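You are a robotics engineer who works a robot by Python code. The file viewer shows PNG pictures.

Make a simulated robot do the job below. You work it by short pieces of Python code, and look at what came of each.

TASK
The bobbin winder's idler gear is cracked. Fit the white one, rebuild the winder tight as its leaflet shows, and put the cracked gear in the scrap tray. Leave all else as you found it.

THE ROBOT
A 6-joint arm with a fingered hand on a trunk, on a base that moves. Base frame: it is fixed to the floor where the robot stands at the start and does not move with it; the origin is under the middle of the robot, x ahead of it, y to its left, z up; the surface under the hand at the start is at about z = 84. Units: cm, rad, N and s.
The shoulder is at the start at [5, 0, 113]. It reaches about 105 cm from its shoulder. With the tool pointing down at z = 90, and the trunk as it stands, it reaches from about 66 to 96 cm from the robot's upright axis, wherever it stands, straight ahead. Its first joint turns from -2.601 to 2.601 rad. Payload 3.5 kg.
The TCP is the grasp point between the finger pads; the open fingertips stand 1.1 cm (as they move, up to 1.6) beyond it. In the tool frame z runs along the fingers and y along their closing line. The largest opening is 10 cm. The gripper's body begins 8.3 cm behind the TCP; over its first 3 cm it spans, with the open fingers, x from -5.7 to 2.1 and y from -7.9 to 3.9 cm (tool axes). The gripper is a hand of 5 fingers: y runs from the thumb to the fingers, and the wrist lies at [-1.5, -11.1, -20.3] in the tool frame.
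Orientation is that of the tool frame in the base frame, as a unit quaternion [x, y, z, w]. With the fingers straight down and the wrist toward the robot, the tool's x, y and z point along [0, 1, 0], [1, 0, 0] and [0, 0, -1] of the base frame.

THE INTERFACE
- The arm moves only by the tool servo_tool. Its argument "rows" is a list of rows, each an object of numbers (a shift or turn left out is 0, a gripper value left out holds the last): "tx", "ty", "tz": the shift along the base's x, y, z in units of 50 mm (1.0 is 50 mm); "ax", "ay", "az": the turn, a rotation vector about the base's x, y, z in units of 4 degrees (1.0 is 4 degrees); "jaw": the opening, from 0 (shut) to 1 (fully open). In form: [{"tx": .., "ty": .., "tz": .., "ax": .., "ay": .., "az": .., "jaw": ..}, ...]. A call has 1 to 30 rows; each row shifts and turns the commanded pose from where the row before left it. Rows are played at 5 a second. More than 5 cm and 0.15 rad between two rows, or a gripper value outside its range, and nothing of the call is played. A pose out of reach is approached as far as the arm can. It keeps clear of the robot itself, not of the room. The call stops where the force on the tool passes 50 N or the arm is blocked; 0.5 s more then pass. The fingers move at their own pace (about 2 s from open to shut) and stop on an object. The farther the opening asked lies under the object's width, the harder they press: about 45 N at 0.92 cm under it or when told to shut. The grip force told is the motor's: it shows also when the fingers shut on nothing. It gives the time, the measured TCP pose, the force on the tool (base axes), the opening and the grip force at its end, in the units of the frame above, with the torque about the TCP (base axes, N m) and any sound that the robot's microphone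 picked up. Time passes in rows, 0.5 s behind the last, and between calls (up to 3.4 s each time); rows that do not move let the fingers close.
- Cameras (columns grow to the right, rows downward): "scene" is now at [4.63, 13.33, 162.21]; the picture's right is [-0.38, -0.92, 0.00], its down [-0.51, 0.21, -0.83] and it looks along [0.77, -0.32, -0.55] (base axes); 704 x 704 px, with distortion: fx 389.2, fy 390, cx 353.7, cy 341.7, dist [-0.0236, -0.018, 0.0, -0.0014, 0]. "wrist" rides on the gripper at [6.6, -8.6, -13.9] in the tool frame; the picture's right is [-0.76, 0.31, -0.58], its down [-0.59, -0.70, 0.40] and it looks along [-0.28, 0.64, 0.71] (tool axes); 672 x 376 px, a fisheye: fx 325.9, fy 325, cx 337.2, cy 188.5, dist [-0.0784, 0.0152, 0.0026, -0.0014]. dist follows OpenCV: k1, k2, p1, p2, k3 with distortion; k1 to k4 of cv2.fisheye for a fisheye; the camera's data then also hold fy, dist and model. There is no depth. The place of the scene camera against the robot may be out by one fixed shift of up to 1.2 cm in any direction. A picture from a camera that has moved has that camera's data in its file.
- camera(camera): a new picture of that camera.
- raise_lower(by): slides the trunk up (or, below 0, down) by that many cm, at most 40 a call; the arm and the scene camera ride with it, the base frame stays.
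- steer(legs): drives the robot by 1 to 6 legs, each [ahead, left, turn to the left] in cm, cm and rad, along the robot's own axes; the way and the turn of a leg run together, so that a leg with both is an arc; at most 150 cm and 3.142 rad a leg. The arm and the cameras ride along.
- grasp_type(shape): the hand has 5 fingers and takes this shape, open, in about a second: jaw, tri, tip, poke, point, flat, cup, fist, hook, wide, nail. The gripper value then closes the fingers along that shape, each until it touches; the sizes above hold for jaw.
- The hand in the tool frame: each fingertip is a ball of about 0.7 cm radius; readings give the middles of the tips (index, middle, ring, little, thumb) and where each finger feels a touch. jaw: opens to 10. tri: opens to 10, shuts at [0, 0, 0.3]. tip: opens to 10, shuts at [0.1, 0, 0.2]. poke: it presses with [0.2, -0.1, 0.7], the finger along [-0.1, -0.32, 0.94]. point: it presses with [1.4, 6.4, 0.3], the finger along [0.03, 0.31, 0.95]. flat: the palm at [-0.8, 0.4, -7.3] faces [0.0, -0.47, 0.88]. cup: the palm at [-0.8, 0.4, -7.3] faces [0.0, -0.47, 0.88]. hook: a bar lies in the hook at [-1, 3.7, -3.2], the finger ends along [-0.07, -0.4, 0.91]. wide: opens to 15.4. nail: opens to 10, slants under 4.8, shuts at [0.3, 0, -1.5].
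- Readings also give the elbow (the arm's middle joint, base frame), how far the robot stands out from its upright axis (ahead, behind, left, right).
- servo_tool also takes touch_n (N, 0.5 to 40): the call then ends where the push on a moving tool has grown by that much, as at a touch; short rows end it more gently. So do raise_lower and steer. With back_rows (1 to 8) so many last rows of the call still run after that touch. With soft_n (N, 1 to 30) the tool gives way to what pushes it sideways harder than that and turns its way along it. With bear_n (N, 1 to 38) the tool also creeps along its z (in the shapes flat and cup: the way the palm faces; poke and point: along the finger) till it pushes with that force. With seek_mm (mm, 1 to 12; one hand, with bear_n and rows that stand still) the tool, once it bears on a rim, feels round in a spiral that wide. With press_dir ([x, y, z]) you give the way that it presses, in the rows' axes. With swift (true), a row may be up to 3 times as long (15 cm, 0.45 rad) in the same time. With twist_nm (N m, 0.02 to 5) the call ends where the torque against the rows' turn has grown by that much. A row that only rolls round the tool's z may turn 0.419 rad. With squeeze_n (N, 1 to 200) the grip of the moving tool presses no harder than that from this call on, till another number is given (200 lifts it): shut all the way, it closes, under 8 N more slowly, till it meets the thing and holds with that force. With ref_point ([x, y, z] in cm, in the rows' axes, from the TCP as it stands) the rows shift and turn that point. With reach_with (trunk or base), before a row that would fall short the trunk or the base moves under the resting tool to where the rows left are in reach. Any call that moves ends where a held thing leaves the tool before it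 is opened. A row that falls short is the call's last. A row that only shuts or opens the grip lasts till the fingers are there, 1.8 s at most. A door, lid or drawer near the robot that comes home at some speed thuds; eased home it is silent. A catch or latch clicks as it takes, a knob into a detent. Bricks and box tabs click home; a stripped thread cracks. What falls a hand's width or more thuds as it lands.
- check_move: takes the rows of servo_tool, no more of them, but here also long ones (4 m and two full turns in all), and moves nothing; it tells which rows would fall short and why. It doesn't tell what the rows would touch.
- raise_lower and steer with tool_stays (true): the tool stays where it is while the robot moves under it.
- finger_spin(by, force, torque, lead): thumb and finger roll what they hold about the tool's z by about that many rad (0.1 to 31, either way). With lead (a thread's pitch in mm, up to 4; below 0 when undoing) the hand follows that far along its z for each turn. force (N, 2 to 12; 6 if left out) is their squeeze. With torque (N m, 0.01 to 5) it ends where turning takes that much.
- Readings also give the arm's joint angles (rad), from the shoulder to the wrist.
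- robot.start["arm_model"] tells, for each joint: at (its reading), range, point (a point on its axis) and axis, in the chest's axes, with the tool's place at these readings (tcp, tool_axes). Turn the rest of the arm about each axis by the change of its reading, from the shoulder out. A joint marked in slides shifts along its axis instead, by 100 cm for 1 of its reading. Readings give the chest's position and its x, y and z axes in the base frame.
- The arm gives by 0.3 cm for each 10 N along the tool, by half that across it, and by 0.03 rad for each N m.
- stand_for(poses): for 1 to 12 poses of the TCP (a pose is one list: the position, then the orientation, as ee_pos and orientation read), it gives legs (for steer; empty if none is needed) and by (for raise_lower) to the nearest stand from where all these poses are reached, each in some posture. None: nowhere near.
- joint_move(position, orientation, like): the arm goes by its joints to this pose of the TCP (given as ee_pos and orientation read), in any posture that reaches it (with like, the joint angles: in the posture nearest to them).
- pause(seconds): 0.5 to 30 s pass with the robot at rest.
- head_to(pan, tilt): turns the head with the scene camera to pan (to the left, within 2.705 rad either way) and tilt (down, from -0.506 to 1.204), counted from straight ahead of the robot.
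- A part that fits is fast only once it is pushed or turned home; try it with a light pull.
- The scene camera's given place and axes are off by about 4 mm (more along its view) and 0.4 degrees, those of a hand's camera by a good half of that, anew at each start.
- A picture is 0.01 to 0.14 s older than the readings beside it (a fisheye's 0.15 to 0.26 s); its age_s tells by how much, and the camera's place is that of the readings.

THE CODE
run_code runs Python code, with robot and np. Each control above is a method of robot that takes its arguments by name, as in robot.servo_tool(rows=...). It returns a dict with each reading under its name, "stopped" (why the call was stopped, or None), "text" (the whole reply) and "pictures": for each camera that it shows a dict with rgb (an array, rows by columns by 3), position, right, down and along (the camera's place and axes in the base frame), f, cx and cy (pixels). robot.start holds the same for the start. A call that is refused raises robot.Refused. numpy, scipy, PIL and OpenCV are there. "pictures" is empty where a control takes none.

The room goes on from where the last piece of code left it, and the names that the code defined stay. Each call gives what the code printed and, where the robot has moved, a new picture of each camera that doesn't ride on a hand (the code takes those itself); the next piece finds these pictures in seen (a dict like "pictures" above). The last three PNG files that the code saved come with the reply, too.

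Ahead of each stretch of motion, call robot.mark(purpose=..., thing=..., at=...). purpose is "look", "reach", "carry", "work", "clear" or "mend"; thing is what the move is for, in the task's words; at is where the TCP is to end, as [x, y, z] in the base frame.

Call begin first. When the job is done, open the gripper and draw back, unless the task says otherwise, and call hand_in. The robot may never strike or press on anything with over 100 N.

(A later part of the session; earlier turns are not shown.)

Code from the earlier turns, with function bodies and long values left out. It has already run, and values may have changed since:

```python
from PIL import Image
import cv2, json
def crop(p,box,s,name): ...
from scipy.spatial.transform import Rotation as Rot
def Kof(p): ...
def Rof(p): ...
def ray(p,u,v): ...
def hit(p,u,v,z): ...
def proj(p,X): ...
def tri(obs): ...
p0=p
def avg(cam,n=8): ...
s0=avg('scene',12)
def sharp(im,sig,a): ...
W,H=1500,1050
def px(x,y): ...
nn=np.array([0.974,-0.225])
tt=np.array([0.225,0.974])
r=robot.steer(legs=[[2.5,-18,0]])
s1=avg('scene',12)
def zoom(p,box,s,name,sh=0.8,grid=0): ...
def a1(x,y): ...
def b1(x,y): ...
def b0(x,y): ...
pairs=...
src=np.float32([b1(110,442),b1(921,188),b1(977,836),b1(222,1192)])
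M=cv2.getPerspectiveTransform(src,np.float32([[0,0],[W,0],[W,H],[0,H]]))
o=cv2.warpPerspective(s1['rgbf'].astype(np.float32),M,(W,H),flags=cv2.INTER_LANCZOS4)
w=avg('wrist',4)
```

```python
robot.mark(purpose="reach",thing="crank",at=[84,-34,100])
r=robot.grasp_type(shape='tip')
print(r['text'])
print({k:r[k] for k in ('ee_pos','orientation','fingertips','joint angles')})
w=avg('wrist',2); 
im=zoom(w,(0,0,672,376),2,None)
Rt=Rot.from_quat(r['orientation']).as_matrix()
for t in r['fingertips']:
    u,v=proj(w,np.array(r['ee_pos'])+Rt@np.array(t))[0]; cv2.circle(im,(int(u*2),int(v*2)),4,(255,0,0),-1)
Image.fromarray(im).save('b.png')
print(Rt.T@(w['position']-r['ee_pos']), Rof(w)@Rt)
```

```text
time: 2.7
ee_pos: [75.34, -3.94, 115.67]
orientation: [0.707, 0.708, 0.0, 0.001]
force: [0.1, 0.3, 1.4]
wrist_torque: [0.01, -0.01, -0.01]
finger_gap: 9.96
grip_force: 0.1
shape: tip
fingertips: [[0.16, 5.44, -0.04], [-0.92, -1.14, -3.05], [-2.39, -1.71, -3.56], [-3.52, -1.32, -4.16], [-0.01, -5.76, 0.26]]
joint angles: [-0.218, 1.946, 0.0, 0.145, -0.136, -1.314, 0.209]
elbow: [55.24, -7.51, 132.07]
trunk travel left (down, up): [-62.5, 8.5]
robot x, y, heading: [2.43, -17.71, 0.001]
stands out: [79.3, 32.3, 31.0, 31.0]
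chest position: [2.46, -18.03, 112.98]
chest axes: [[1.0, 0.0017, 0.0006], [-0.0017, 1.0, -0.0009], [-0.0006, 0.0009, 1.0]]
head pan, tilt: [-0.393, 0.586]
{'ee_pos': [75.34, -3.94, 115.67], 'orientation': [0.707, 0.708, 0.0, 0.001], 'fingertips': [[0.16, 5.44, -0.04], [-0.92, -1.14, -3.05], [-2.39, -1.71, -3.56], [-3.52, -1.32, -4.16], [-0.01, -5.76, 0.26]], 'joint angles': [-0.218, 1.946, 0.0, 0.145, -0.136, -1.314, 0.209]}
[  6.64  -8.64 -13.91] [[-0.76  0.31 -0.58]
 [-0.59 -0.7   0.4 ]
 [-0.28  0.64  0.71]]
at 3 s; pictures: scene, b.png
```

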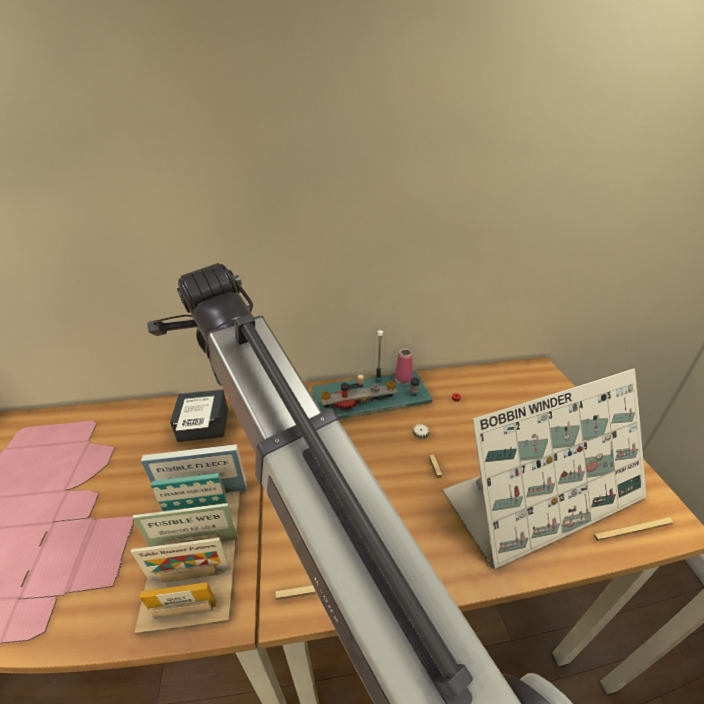

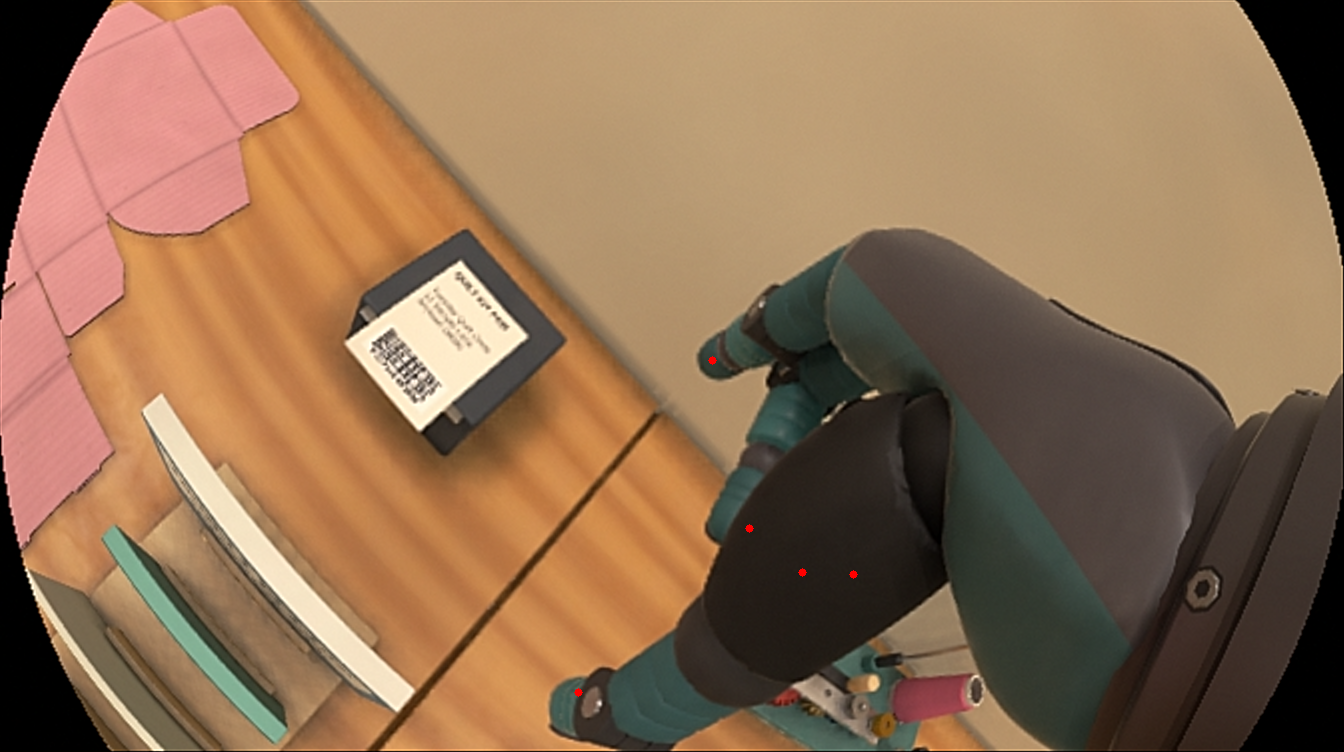

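```python
R0=np.array([[0,1,0],[1,0,0],[0,0,-1.]])
def Rtool(yaw,ty=0,tx=0):
    return Rot.from_euler('z',yaw,degrees=True).as_matrix()@R0@Rot.from_euler('y',ty,degrees=True).as_matrix()@Rot.from_euler('x',tx,degrees=True).as_matrix()
class S: pass
S.p=np.array([75.28,-3.93,115.69]); S.R=Rtool(0.08); S.last=r; S.jaw=1.0
LOG=[]
def mkrows(way,step=3.0,astep=6.0,ease=True,p=None,R=None):
    # way: list of (pos,R,jaw); one flowing path through them
    P=[S.p if p is None else p];Rs=[S.R if R is None else R];J=[S.jaw]
    for w in way:
        P.append(np.array(w[0],float));Rs.append(w[1] if len(w)>1 and w[1] is not None else Rs[-1]);J.append(w[2] if len(w)>2 and w[2] is not None else J[-1])
    L=[max(np.linalg.norm(P[i+1]-P[i])/step,np.degrees(Rot.from_matrix(Rs[i+1]@Rs[i].T).magnitude())/astep,1e-6) for i in range(len(way))]
    C=np.concatenate([[0],np.cumsum(L)]);T=C[-1]
    if ease and T>1:
        n=int(np.ceil(T+1.6)); v=np.ones(n); v[0]=0.5; v[-1]=0.25; v[-2]=min(v[-2],0.65)
    else:
        n=max(1,int(np.ceil(T-1e-6))); v=np.ones(n)
    s=np.cumsum(v)/v.sum()*T
    rows=[];pp=P[0];RR=Rs[0];jl=S.jaw
    for x in s:
        i=min(np.searchsorted(C,x-1e-9)-1,len(way)-1);i=max(i,0);f=min((x-C[i])/L[i],1)
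        q=P[i]+(P[i+1]-P[i])*f;Q=Rot.from_rotvec(Rot.from_matrix(Rs[i+1]@Rs[i].T).as_rotvec()*f).as_matrix()@Rs[i]
        d=(q-pp)/5;a=np.degrees(Rot.from_matrix(Q@RR.T).as_rotvec())/4
        row=dict(tx=float(d[0]),ty=float(d[1]),tz=float(d[2]),ax=float(a[0]),ay=float(a[1]),az=float(a[2]))
        if J[i+1]!=jl: row['jaw']=float(J[i+1]); jl=J[i+1]
        rows.append(row);pp=q;RR=Q
    return rows,P[-1],Rs[-1],J[-1]
def brief(r):
    Rm=Rot.from_quat(r['orientation']).as_matrix()
    print('t',r['time'],'pos',r['ee_pos'],'d',np.array(r['ee_pos'])-S.p,'drot',np.degrees(Rot.from_matrix(Rm@S.R.T).as_rotvec()),'F',r['force'],'T',r['wrist_torque'],'gap',r['finger_gap'],'gf',r['grip_force'],'stop',r['stopped'])
    known=('time','ee_pos','orientation','force:','wrist_torque','finger_gap','grip_force','shape','fingertips','joint angles','elbow','trunk','robot x','stands out','chest','head pan')
    for l in r['text'].split('\n'):
        if not l.startswith(known): print('   >',l)
def go(way,step=3.0,astep=6.0,ease=True,tail=0,**kw):
    rows,p,R,j=mkrows(way,step,astep,ease)
    rows+= [dict(tx=0.0) for i in range(tail)]
    assert len(rows)<=30,len(rows)
    r=robot.servo_tool(rows=rows,**kw)
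    S.p,S.R,S.jaw=p,R,j;S.last=r;LOG.append(r);brief(r)
    return r
def chk(way,**kw):
    print(robot.check_move(rows=mkrows(way,**kw)[0])['text'])
WP={}
def snap(name,n=3):
    w=avg('wrist',n); w['cp']=S.p.copy(); w['cR']=S.R.copy(); w['read']=S.last; WP[name]=w; return w
chk([([78,-32,106],Rtool(-9),0.45)])
r=go([([78,-32,106],Rtool(-9),0.45)],step=3.5)
print(r['text']); print(r['pictures'].keys())
w=snap('A'); zoom(w,(0,0,672,376),2,'a.png',grid=50)
```

```text
every row is in reach
fingertips at the last pose, as now bent (base frame): [[83.5, -32.9, 105.9], [76.8, -32.8, 108.9], [76.1, -34.2, 109.4], [76.1, -35.3, 110.1], [72.3, -31.2, 105.6]]
t 5.3 pos [77.98, -32.09, 105.9] d [-0.02 -0.09 -0.1 ] drot [0.09 0.07 0.24] F [0.6, -0.6, -0.5] T [0.02, -0.01, 0.0] gap 5.17 gf 0.1 stop None
   > joints allow a turn about the tool's z of: [1.92, -1.047]
time: 5.3
ee_pos: [77.98, -32.09, 105.9]
orientation: [0.759, 0.651, 0.0, -0.001]
force: [0.6, -0.6, -0.5]
wrist_torque: [0.02, -0.01, 0.0]
finger_gap: 5.17
grip_force: 0.1
shape: tip
fingertips: [[0.02, 3.02, 0.47], [-0.93, -1.07, -3.25], [-2.37, -1.63, -4.06], [-3.28, -1.59, -4.97], [-0.04, -2.98, 0.34]]
joint angles: [0.23, 1.784, 0.0, 0.143, 0.052, -1.141, -0.082]
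elbow: [57.61, -29.76, 124.18]
joints allow a turn about the tool's z of: [1.92, -1.047]
trunk travel left (down, up): [-62.5, 8.5]
robot x, y, heading: [2.43, -17.71, 0.001]
stands out: [79.6, 32.3, 31.0, 31.0]
chest position: [2.43, -18.01, 113.04]
chest axes: [[1.0, 0.0017, 0.0005], [-0.0017, 1.0, -0.0003], [-0.0005, 0.0003, 1.0]]
head pan, tilt: [-0.393, 0.586]
dict_keys([])
at 7 s; pictures: scene, a.png
```

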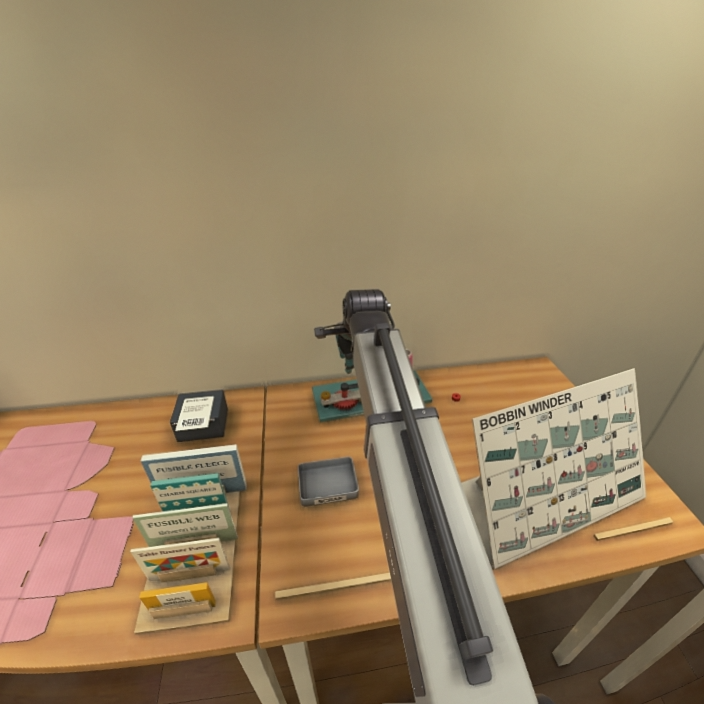

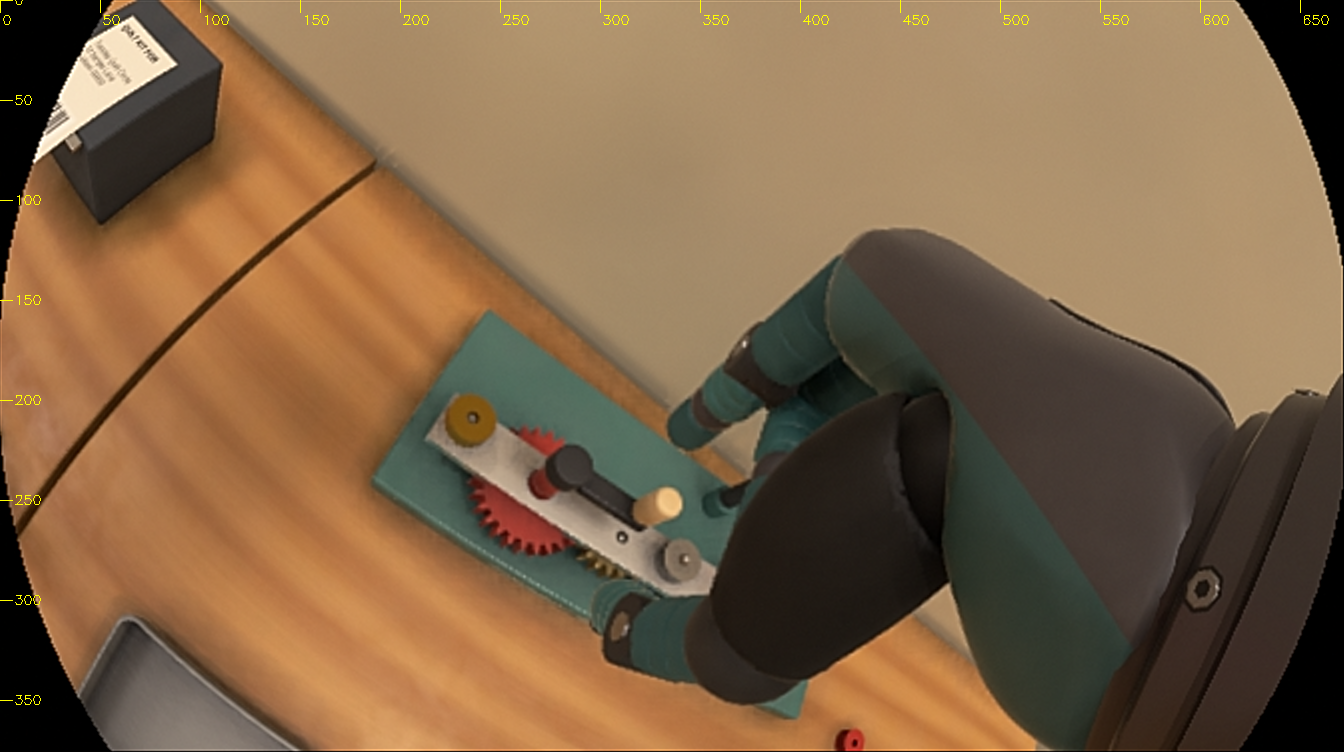

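```python
w=snap('A',6); print(w['position'])
zoom(w,(200,180,370,310),8,'a.png',grid=10)
```

```text
[ 70.61 -24.26 119.83]
at 11 s; pictures: a.png
```

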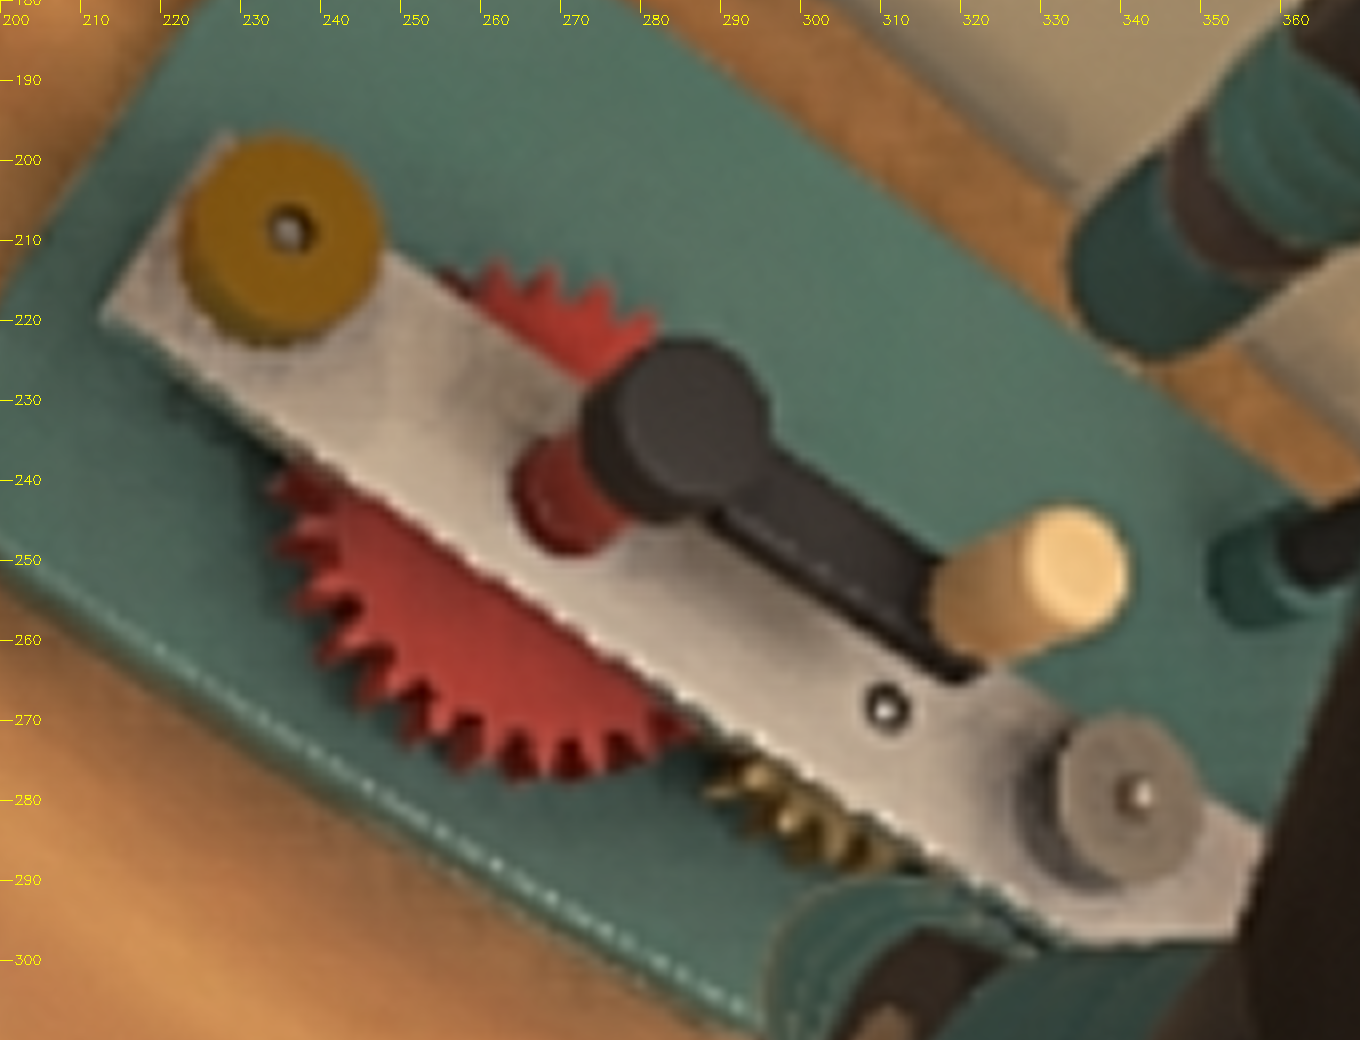

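```python
def zz(box,s): return lambda x,y:(box[0]+x/s,box[1]+y/s)
zA=zz((200,180),8)
obsA=dict(nutL=zA(292,228),hole=zA(886,708),knob=zA(1075,568),hub=zA(692,415),bob=zA(1131,795),BL=(244,155))
for n,uv in obsA.items():
    X,e=tri([(s0,*pairs[n][0]),(s1,*pairs[n][1]),(WP['A'],*uv)]); print(n,X,np.array(e).ravel())
print(hit(WP['A'],*zA(1255,575),86), hit(WP['A'],*zA(1255,575),85.3))
```

```text
nutL [ 85.76 -28.96  90.71] [ 0.16  0.08  0.16 -0.1  -0.6  -0.79]
hole [ 83.98 -39.61  89.16] [-0.07  0.06  0.04 -0.13 -0.03  0.06]
knob [ 84.08 -38.57  95.15] [-0.09  0.07  0.18 -0.29 -0.57  0.07]
hub [ 84.93 -34.17  92.75] [ 0.05  0.07  0.13 -0.2  -0.56 -0.29]
bob [ 83.72 -43.    90.42] [ 0.21  0.07 -0.04 -0.24 -0.58 -0.2 ]
BL [ 95.77 -27.83  85.67] [-0.08 -0.07  0.41  0.07 -0.49 -0.65]
[ 90.56 -47.53  86.  ] [ 90.97 -48.02  85.3 ]
at 11 s; pictures: none, as the robot has not moved
```

```python
robot.mark(purpose="reach",thing="bobbin",at=[83.7,-43,90])
r=go([([83.6,-43,96.5],Rtool(-9),0.4)],step=2.5)
w=snap('B',5); zoom(w,(0,0,672,376),2,'a.png',grid=50); zoom(w,(80,130,360,350),5,'b.png',grid=20)
print(r['fingertips'])
```

```text
t 13.5 pos [83.53, -43.01, 96.47] d [-0.07 -0.01 -0.03] drot [0.09 0.07 0.24] F [-0.1, 0.3, -0.2] T [0.0, 0.0, -0.04] gap 3.35 gf 0.0 stop None
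   > joints allow a turn about the tool's z of: [1.92, -1.047]
[[0.01, 2.62, 0.49], [-0.9, -1.07, -3.17], [-2.45, -1.65, -4.11], [-3.4, -1.62, -4.83], [-0.08, -2.78, 0.29]]
at 16 s; pictures: scene, a.png, b.png
```

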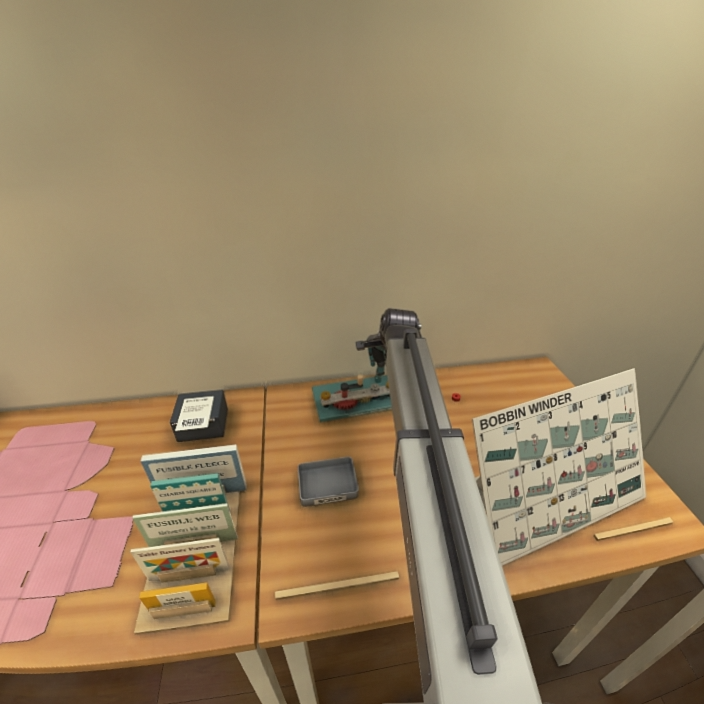

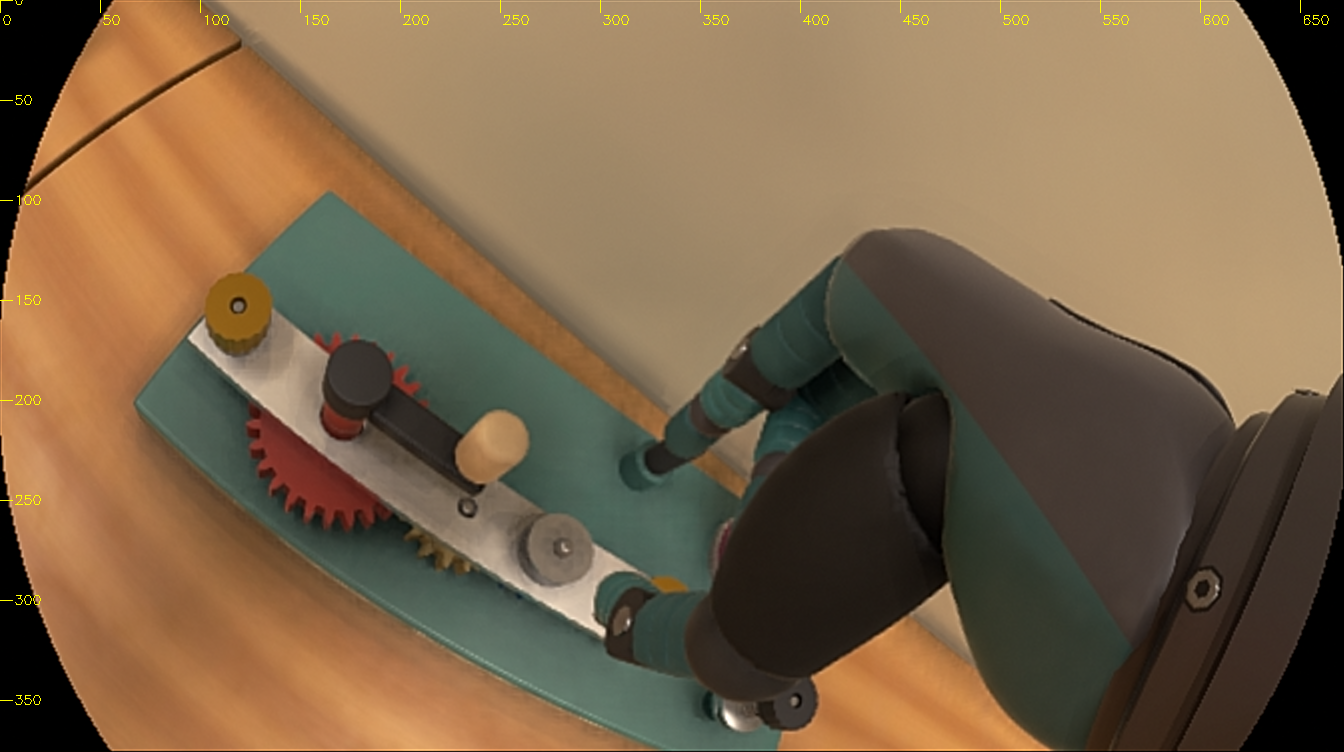

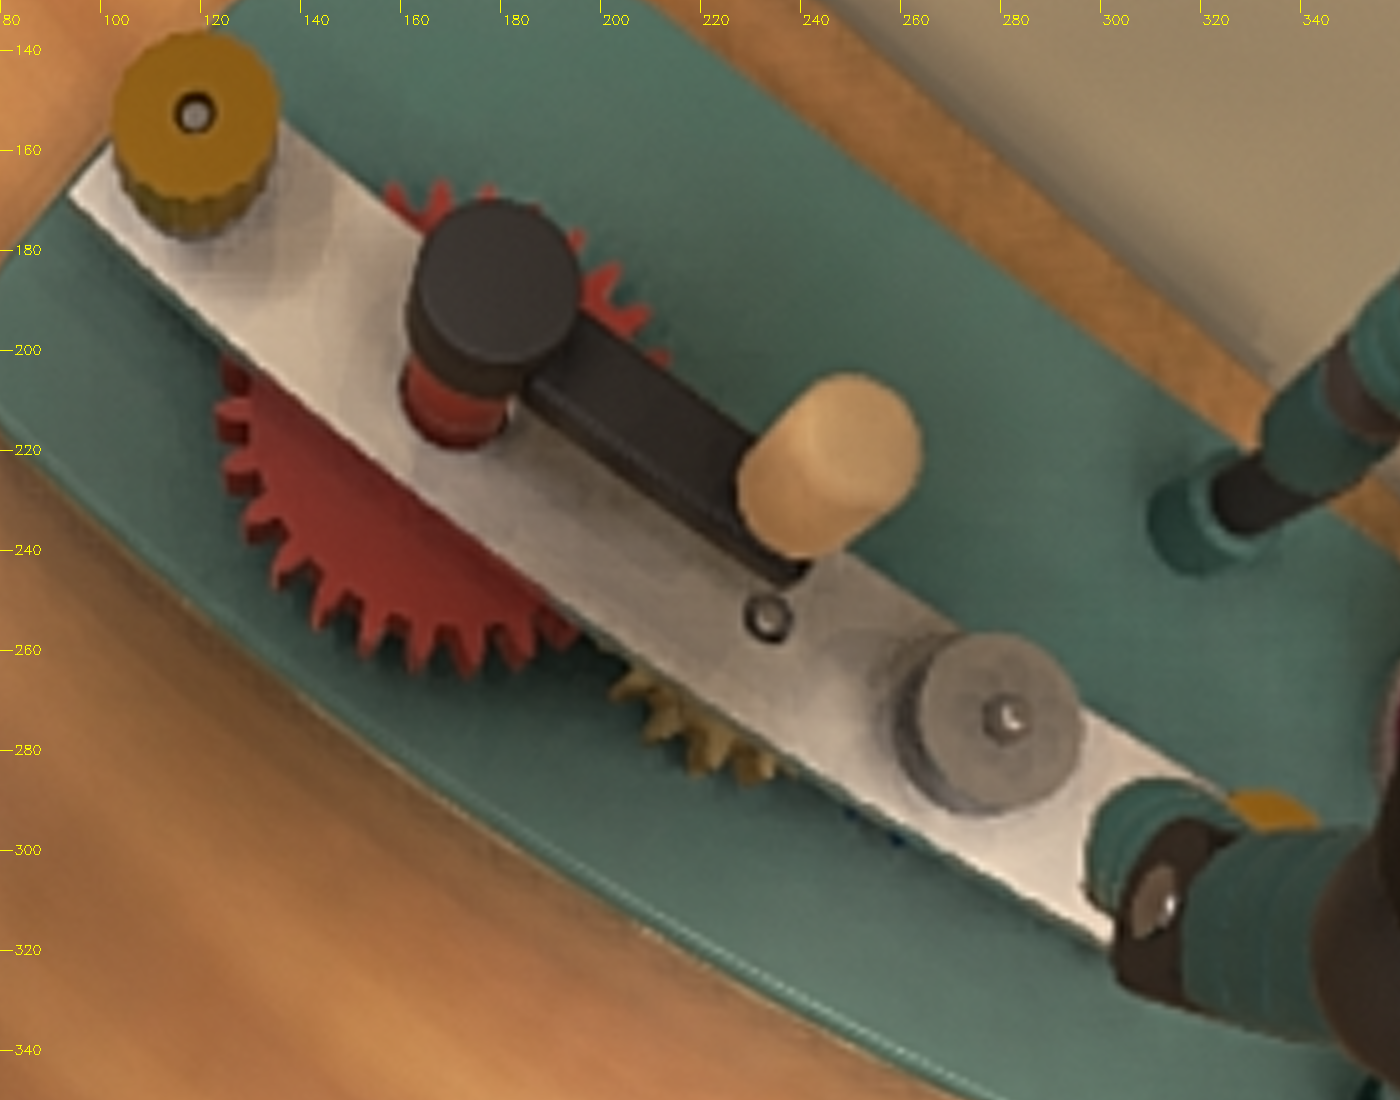

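```python
zB=zz((80,130),5)
obsB=dict(nutL=zB(196,111),hole=zB(769,617),knob=zB(860,441),hub=zB(500,281),bob=zB(1001,722),BL=(164,95.5),spin=zB(1011,715),stud=zB(195,116),brFL=zB(68,193),FL=(67,201.5))
obsA.update(spin=zA(1142,795),stud=zA(288,230),brFL=zA(98,318),FL=(186,241))
for n in obsB:
    X,e=tri([(WP['A'],*obsA[n]),(WP['B'],*obsB[n])]); print(n,X,np.array(e).ravel())
def circ(c,r,n=48):
    a=np.linspace(0,2*np.pi,n+1); return np.array(c)+r*np.stack([np.cos(a),np.sin(a),0*a],1)
def over(p,box,s,name,curves,grid=20,sh=0.8):
    im=zoom(p,box,s,None,sh=sh,grid=grid)
    for cu in curves:
        uv=(proj(p,cu)-box[:2])*s
        if len(uv)==1: cv2.circle(im,tuple(np.int32(np.round(uv[0]*16))),32,(0,255,255),-1,cv2.LINE_AA,4)
        else:
            for q in uv: cv2.circle(im,tuple(np.int32(np.round(q*16))),16,(0,255,0),-1,cv2.LINE_AA,4)
    if name: Image.fromarray(im).save(name)
    return im
def fitc(p,pts,z):
    X=np.array([hit(p,u,v,z)[:2] for u,v in pts]); A=np.c_[2*X,np.ones(len(X))]; s=np.linalg.lstsq(A,(X**2).sum(1),rcond=None)[0]
    return s[:2],np.sqrt(s[2]+s[:2]@s[:2])
B=WP['B']
print('bob',fitc(B,[zB(*q) for q in [(920,715),(1083,730),(995,633),(1005,812),(945,650),(1060,790)]],90.4))
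print('nut',fitc(B,[zB(*q) for q in [(112,115),(279,105),(195,30),(195,195),(135,50),(255,170)]],90.7))
print('hub',fitc(B,[zB(*q) for q in [(418,285),(582,278),(500,199),(500,363)]],92.7))
print('bridge',[hit(B,*zB(*q),89.1) for q in [(68,193),(1100,940),(283,118),(1090,708),(420,490)]])
```

```text
nutL [ 85.72 -29.08  90.52] [-0.3   0.73  0.48 -1.1 ]
hole [ 84.17 -39.91  88.56] [-0.09  0.57  0.16 -0.93]
knob [ 84.31 -38.9   94.66] [-0.21  0.53  0.39 -0.96]
hub [ 85.01 -34.35  92.42] [-0.3   0.77  0.53 -1.29]
bob [ 83.6  -43.11  90.41] [-0.07  1.05  0.14 -1.75]
BL [ 95.39 -27.88  86.03] [-0.24  0.33  0.34 -0.45]
spin [ 83.64 -43.16  90.59] [-0.06  0.61  0.1  -1.03]
stud [ 85.73 -29.06  90.38] [-0.34  0.83  0.54 -1.24]
brFL [ 84.28 -27.42  88.57] [ 0.06 -0.17 -0.08  0.24]
FL [ 81.66 -25.89  85.9 ] [ 0.01 -0.05 -0.01  0.06]
bob (array([ 83.49, -43.16]), np.float64(1.2812039530802983))
nut (array([ 85.55, -29.11]), np.float64(1.3002817216502094))
hub (array([ 84.8 , -34.37]), np.float64(1.0753509417971816))
bridge [array([ 84.1 , -27.61,  89.1 ]), array([ 81.29, -46.11,  89.1 ]), array([ 86.98, -29.93,  89.1 ]), array([ 84.77, -44.99,  89.1 ]), array([ 83.13, -34.51,  89.1 ])]
at 16 s; pictures: none, as the robot has not moved
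```

```python
c=np.array([83.5,-43.16])
i1=over(B,np.array((245,245,305,305)),12,None,[circ([*c,90.4],1.28),circ([*c,89.3],1.28)],grid=10)
i2=zoom(B,(245,245,305,305),12,None,grid=10,sh=1.5)
A=WP['A']
c2,r2=fitc(A,[zA(*q) for q in [(1057,795),(1205,800),(1131,716),(1131,882)]],90.4);print(c2,r2)
i3=over(A,np.array((315,255,375,315)),12,None,[circ([*c2,90.4],1.28),circ([*c2,89.3],1.28)],grid=10)
i4=zoom(s1,(360,370,400,410),18,None,grid=10,sh=1.0)
Image.fromarray(np.vstack([np.hstack([i1,i2]),np.hstack([i3,i4])])).save('a.png')
c=np.array([85.55,-29.11])
i1=over(B,np.array((85,130,145,190)),12,None,[circ([*c,90.7],1.3),circ([*c,89.7],1.3)],grid=10)
i2=zoom(B,(85,130,145,190),12,None,grid=10,sh=1.5)
i3=zoom(A,(205,185,265,245),12,None,grid=10,sh=1.5)
i4=zoom(s1,(310,380,350,420),18,None,grid=10,sh=1.0)
Image.fromarray(np.vstack([np.hstack([i1,i2]),np.hstack([i3,i4])])).save('b.png')
```

```text
[ 83.69 -43.14] 1.277197799302397
at 16 s; pictures: a.png, b.png
```

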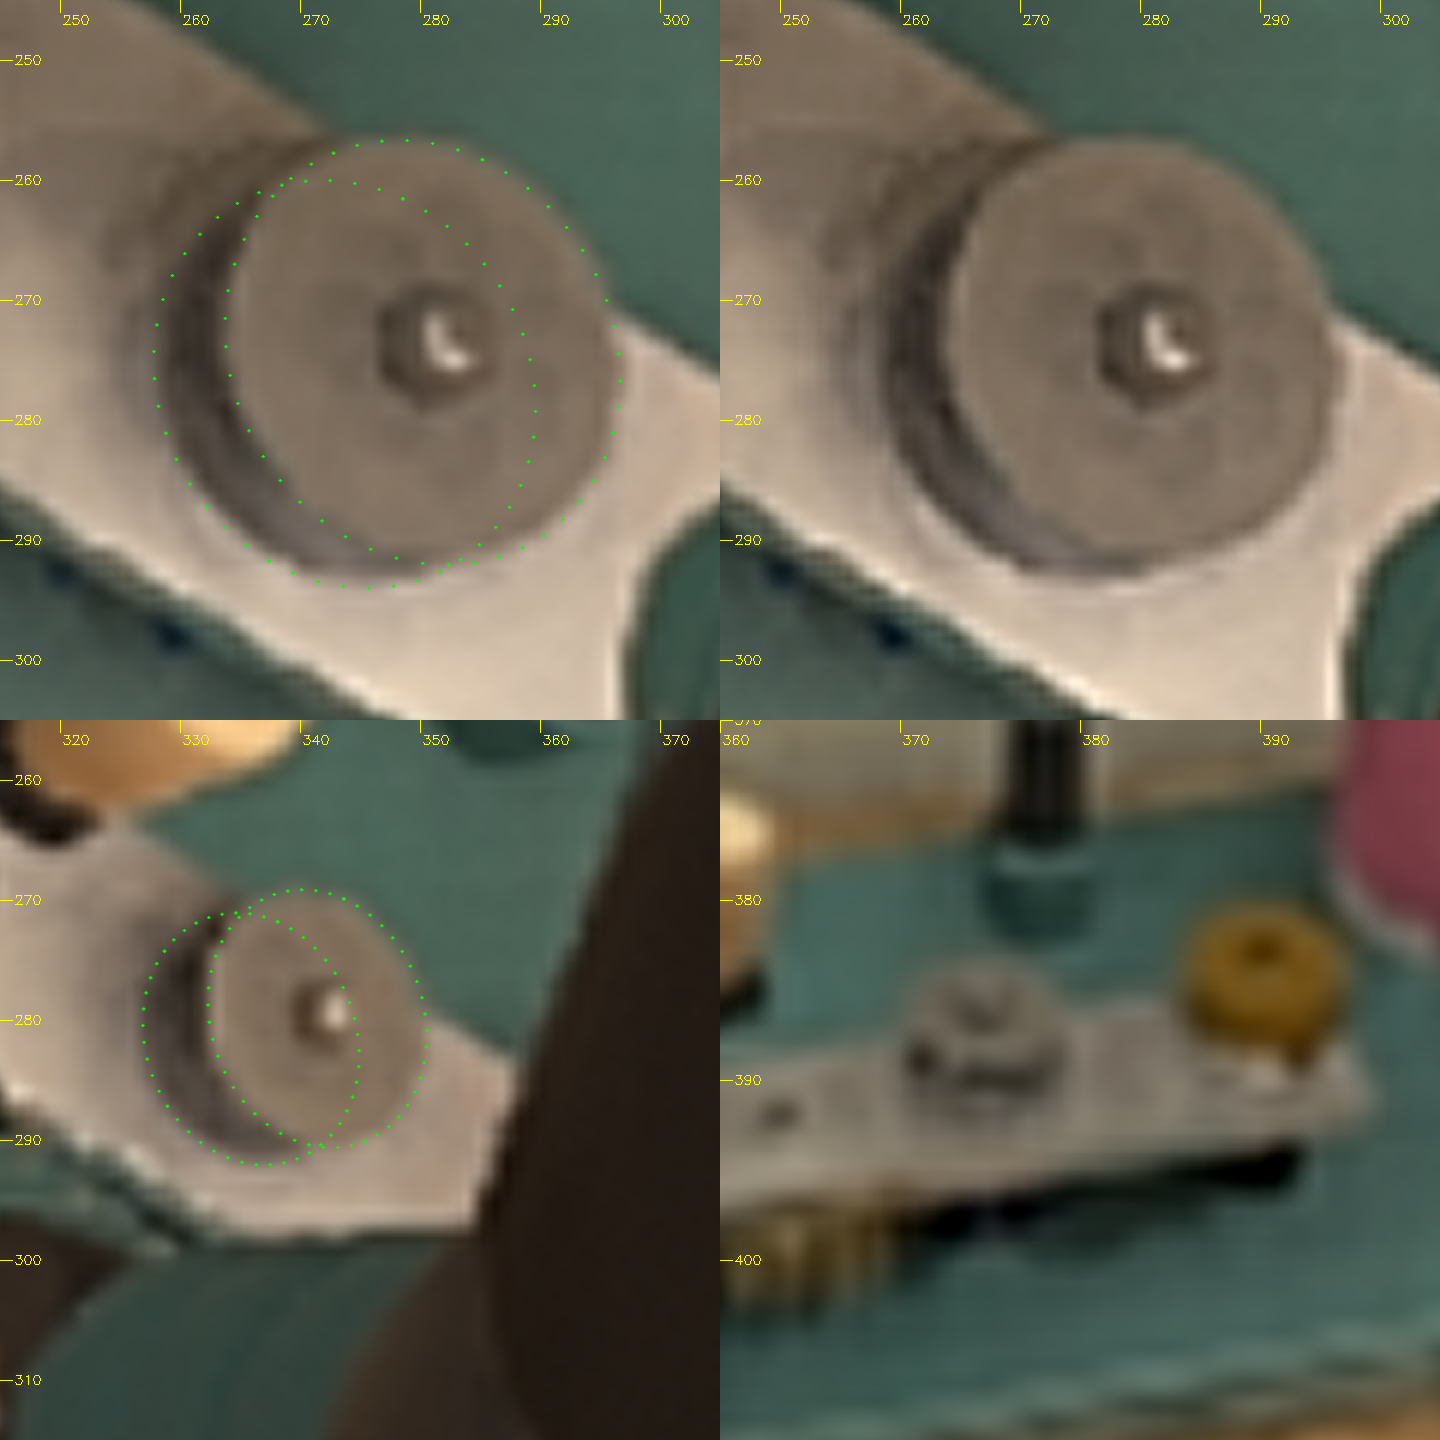

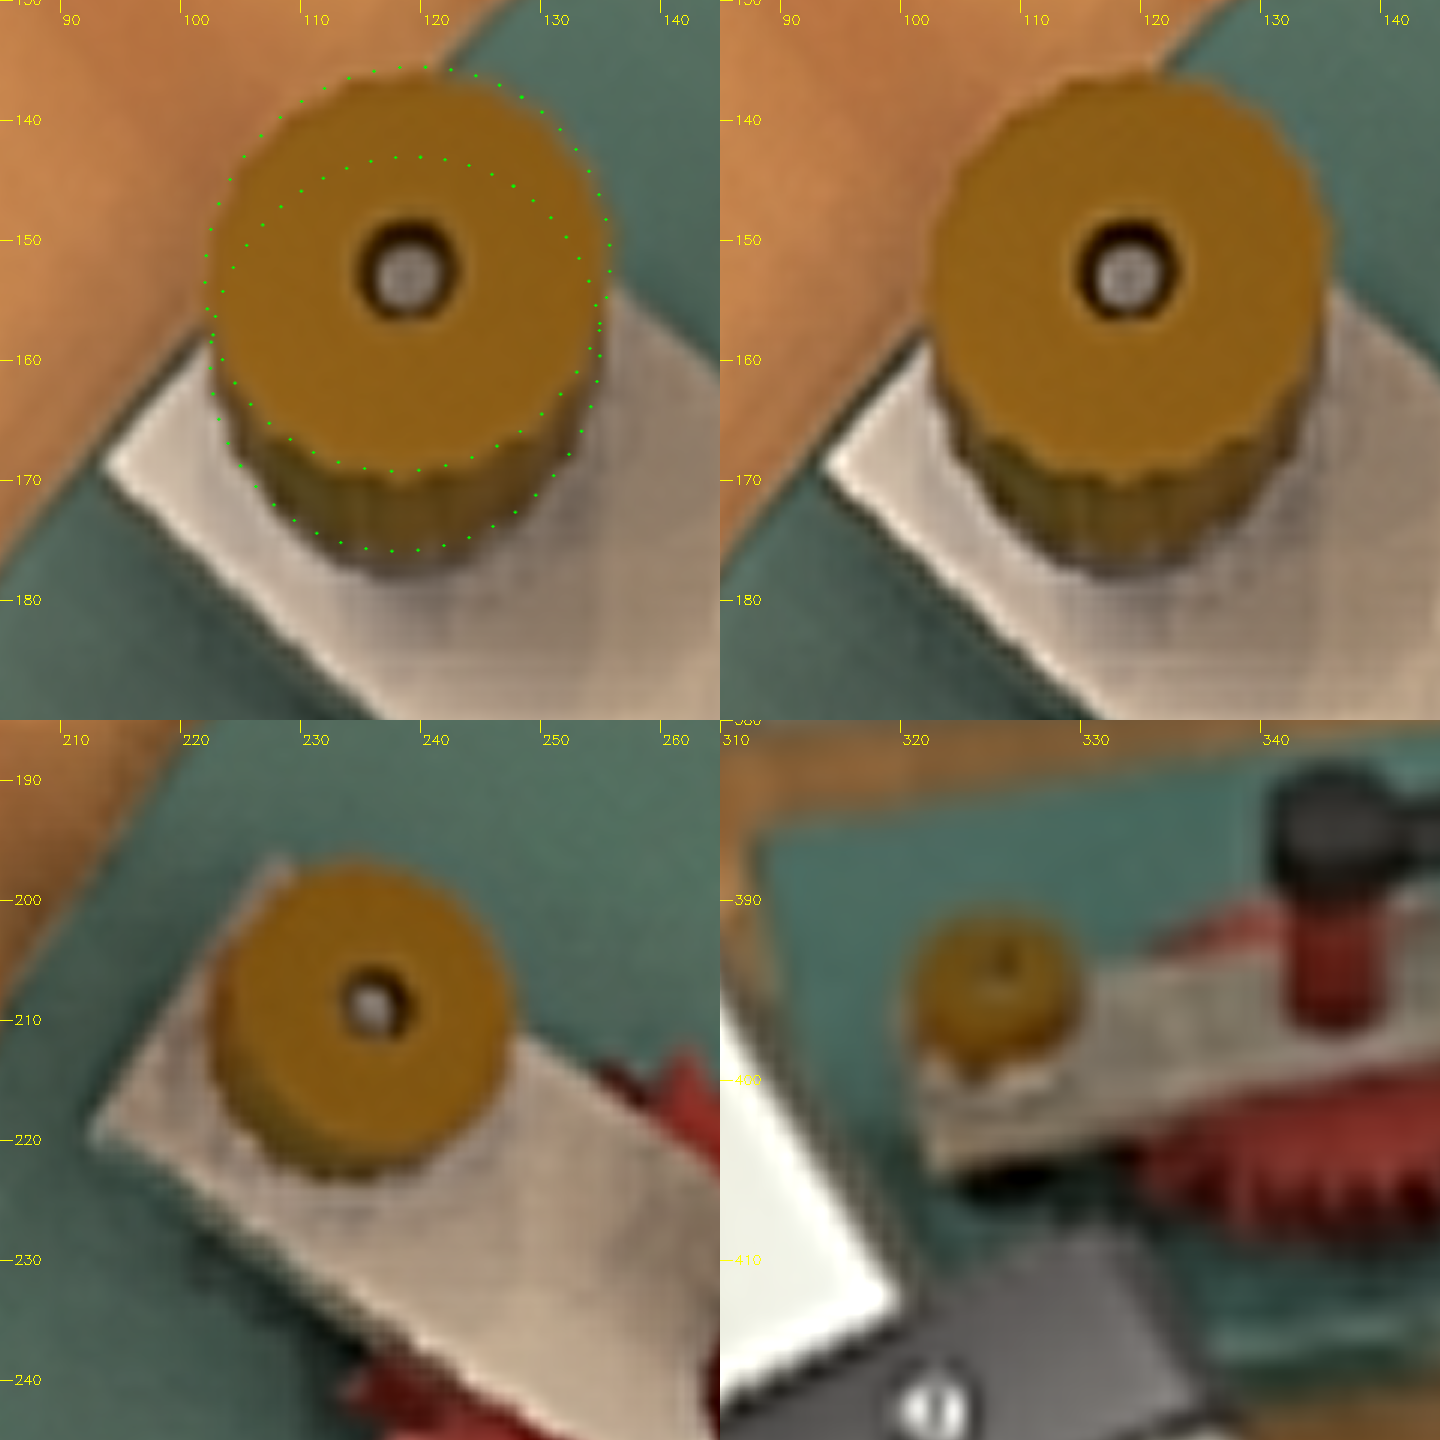

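```python
r=robot.pause(seconds=0.5); brief(r); print(r['fingertips']); S.last=r
CAMP=np.array([6.62,-8.62,-13.91]); 
Rt=Rot.from_quat(r['orientation']).as_matrix()
Bn=snap('B2',5)
print(Rt.T@(Bn['position']-r['ee_pos']), (Rof(Bn)@Rt).round(4).tolist(), Bn['position']-B['position'])
def sph(p,c,r,n=40):
    d=np.array(c)-p['position'];L=np.linalg.norm(d);d/=L
    e1=np.cross(d,[0,0,1.]);e1/=np.linalg.norm(e1);e2=np.cross(d,e1);a=np.linspace(0,2*np.pi,n)
    return np.array(c)+r*(np.outer(np.cos(a),e1)+np.outer(np.sin(a),e2))
tips=[np.array(r['ee_pos'])+Rt@np.array(t) for t in r['fingertips']]
i1=over(Bn,np.array((315,185,375,245)),12,None,[sph(Bn,tips[0],0.7),[tips[0]]],grid=10)
i2=over(Bn,np.array((285,275,345,335)),12,None,[sph(Bn,tips[4],0.7),[tips[4]]],grid=10)
Image.fromarray(np.hstack([i1,i2])).save('a.png')
```

```text
t 18.4 pos [83.51, -43.0, 96.5] d [-0.09  0.    0.  ] drot [-0.07  0.09  0.24] F [-1.1, 0.0, 0.3] T [0.03, 0.02, -0.02] gap 3.35 gf 0.0 stop None
   > mean force: [-0.04, 0.1, -0.09]
[[0.01, 2.62, 0.49], [-0.9, -1.07, -3.17], [-2.45, -1.65, -4.11], [-3.4, -1.62, -4.83], [-0.08, -2.78, 0.29]]
[  6.5   -8.55 -13.98] [[-0.7575, 0.3054, -0.5769], [-0.5886, -0.7016, 0.4015], [-0.2822, 0.6438, 0.7113]] [-0.01  0.    0.01]
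at 21 s; pictures: scene, a.png
```

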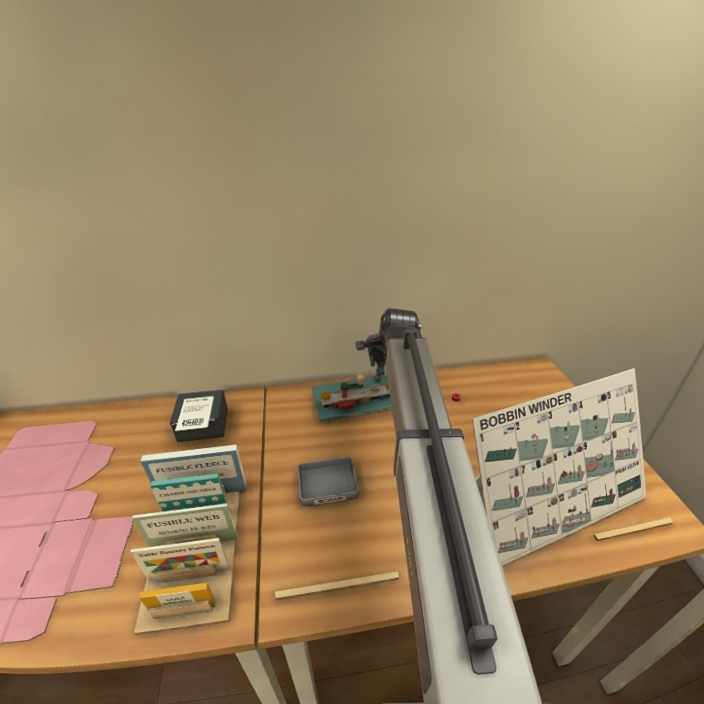

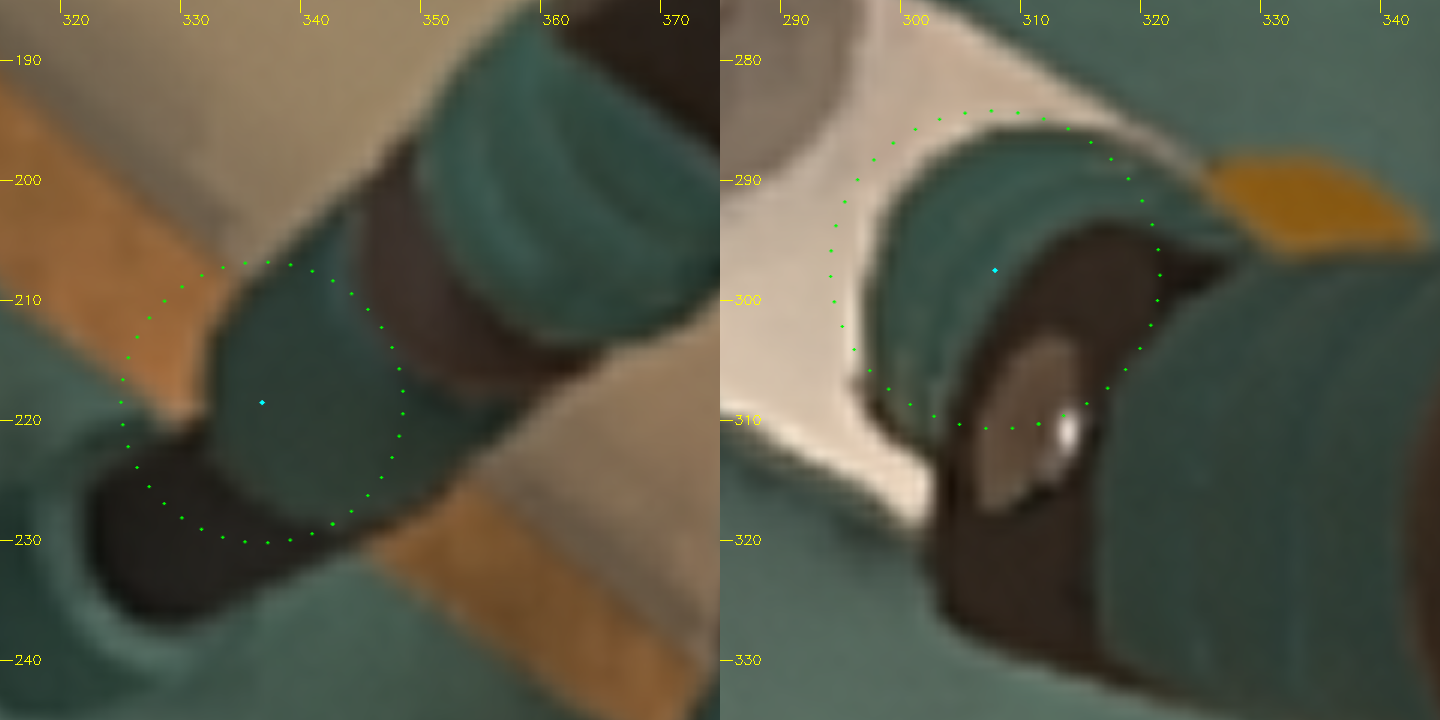

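```python
from scipy.optimize import least_squares
CAMP=np.array([6.6,-8.6,-13.92])
CAMR=Rot.from_matrix(np.array([[-0.7570,0.3056,-0.5776],[-0.5888,-0.7025,0.3998],[-0.2836,0.6428,0.7116]])).as_matrix()  # rows: right, down, along in tool axes
def nomtool(w):
    # fuse the readings to one tool pose
    Rc=Rot.from_matrix(Rof(w).T@CAMR); Rr=Rot.from_quat(w['read']['orientation']); 
    use=w.get('free',True)
    Rs=[Rc,Rr]+([Rot.from_matrix(w['cR'])*Rot.from_rotvec(DR0)] if use else [])
    Rm=Rot.concatenate(Rs).mean().as_matrix()
    ps=[w['position']-Rm@CAMP,np.array(w['read']['ee_pos'])]+([w['cp']+DP0] if use else [])
    return np.mean(ps,0),Rm
DR0=np.zeros(3);DP0=np.zeros(3)
MNT=np.zeros(6)
def camof(tp,tR,w,mnt=None):
    m=MNT if mnt is None else mnt
    C=(tR@Rot.from_rotvec(m[3:]).as_matrix()@CAMR.T).T
    q={k:w[k] for k in ('f','fy','cx','cy','dist','model','rgb','rgbf') if k in w}
    q.update(position=tp+tR@(CAMP+m[:3]),right=C[0],down=C[1],along=C[2],tp=tp,tR=tR); return q
def toolcam(w,mnt=None): return camof(np.zeros(3),np.eye(3),w,mnt)
for n in ('A','B'):
    w=WP[n];Rc=Rot.from_matrix(Rof(w).T@CAMR)
    print(n,np.degrees((Rc*Rot.from_matrix(w['cR']).inv()).as_rotvec()),w['position']-Rc.as_matrix()@CAMP-w['cp'])
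print(proj(toolcam(B),[[0.01,2.62,0.49],[-0.08,-2.78,0.29]]))
r=go([([83.62,-43.2,92.6],Rtool(-9))],step=2.0)
w=snap('C',5); zoom(w,(0,0,672,376),2,'a.png',grid=50); zoom(w,(80,110,360,330),5,'b.png',grid=20)
print(r['fingertips'])
```

```text
A [0.05 0.11 0.21] [ 0.07 -0.08 -0.11]
B [-0.01  0.01  0.28] [-0.02 -0.09  0.05]
[[338.76 217.98]
 [310.18 296.93]]
t 24.2 pos [83.65, -43.24, 92.52] d [ 0.03 -0.04 -0.08] drot [-0.07  0.09  0.24] F [0.5, -0.3, 0.5] T [-0.02, 0.0, -0.01] gap 3.35 gf 0.0 stop None
   > joints allow a turn about the tool's z of: [1.92, -1.222]
[[0.01, 2.62, 0.49], [-0.9, -1.07, -3.17], [-2.45, -1.65, -4.11], [-3.4, -1.62, -4.83], [-0.08, -2.78, 0.29]]
at 27 s; pictures: scene, a.png, b.png
```

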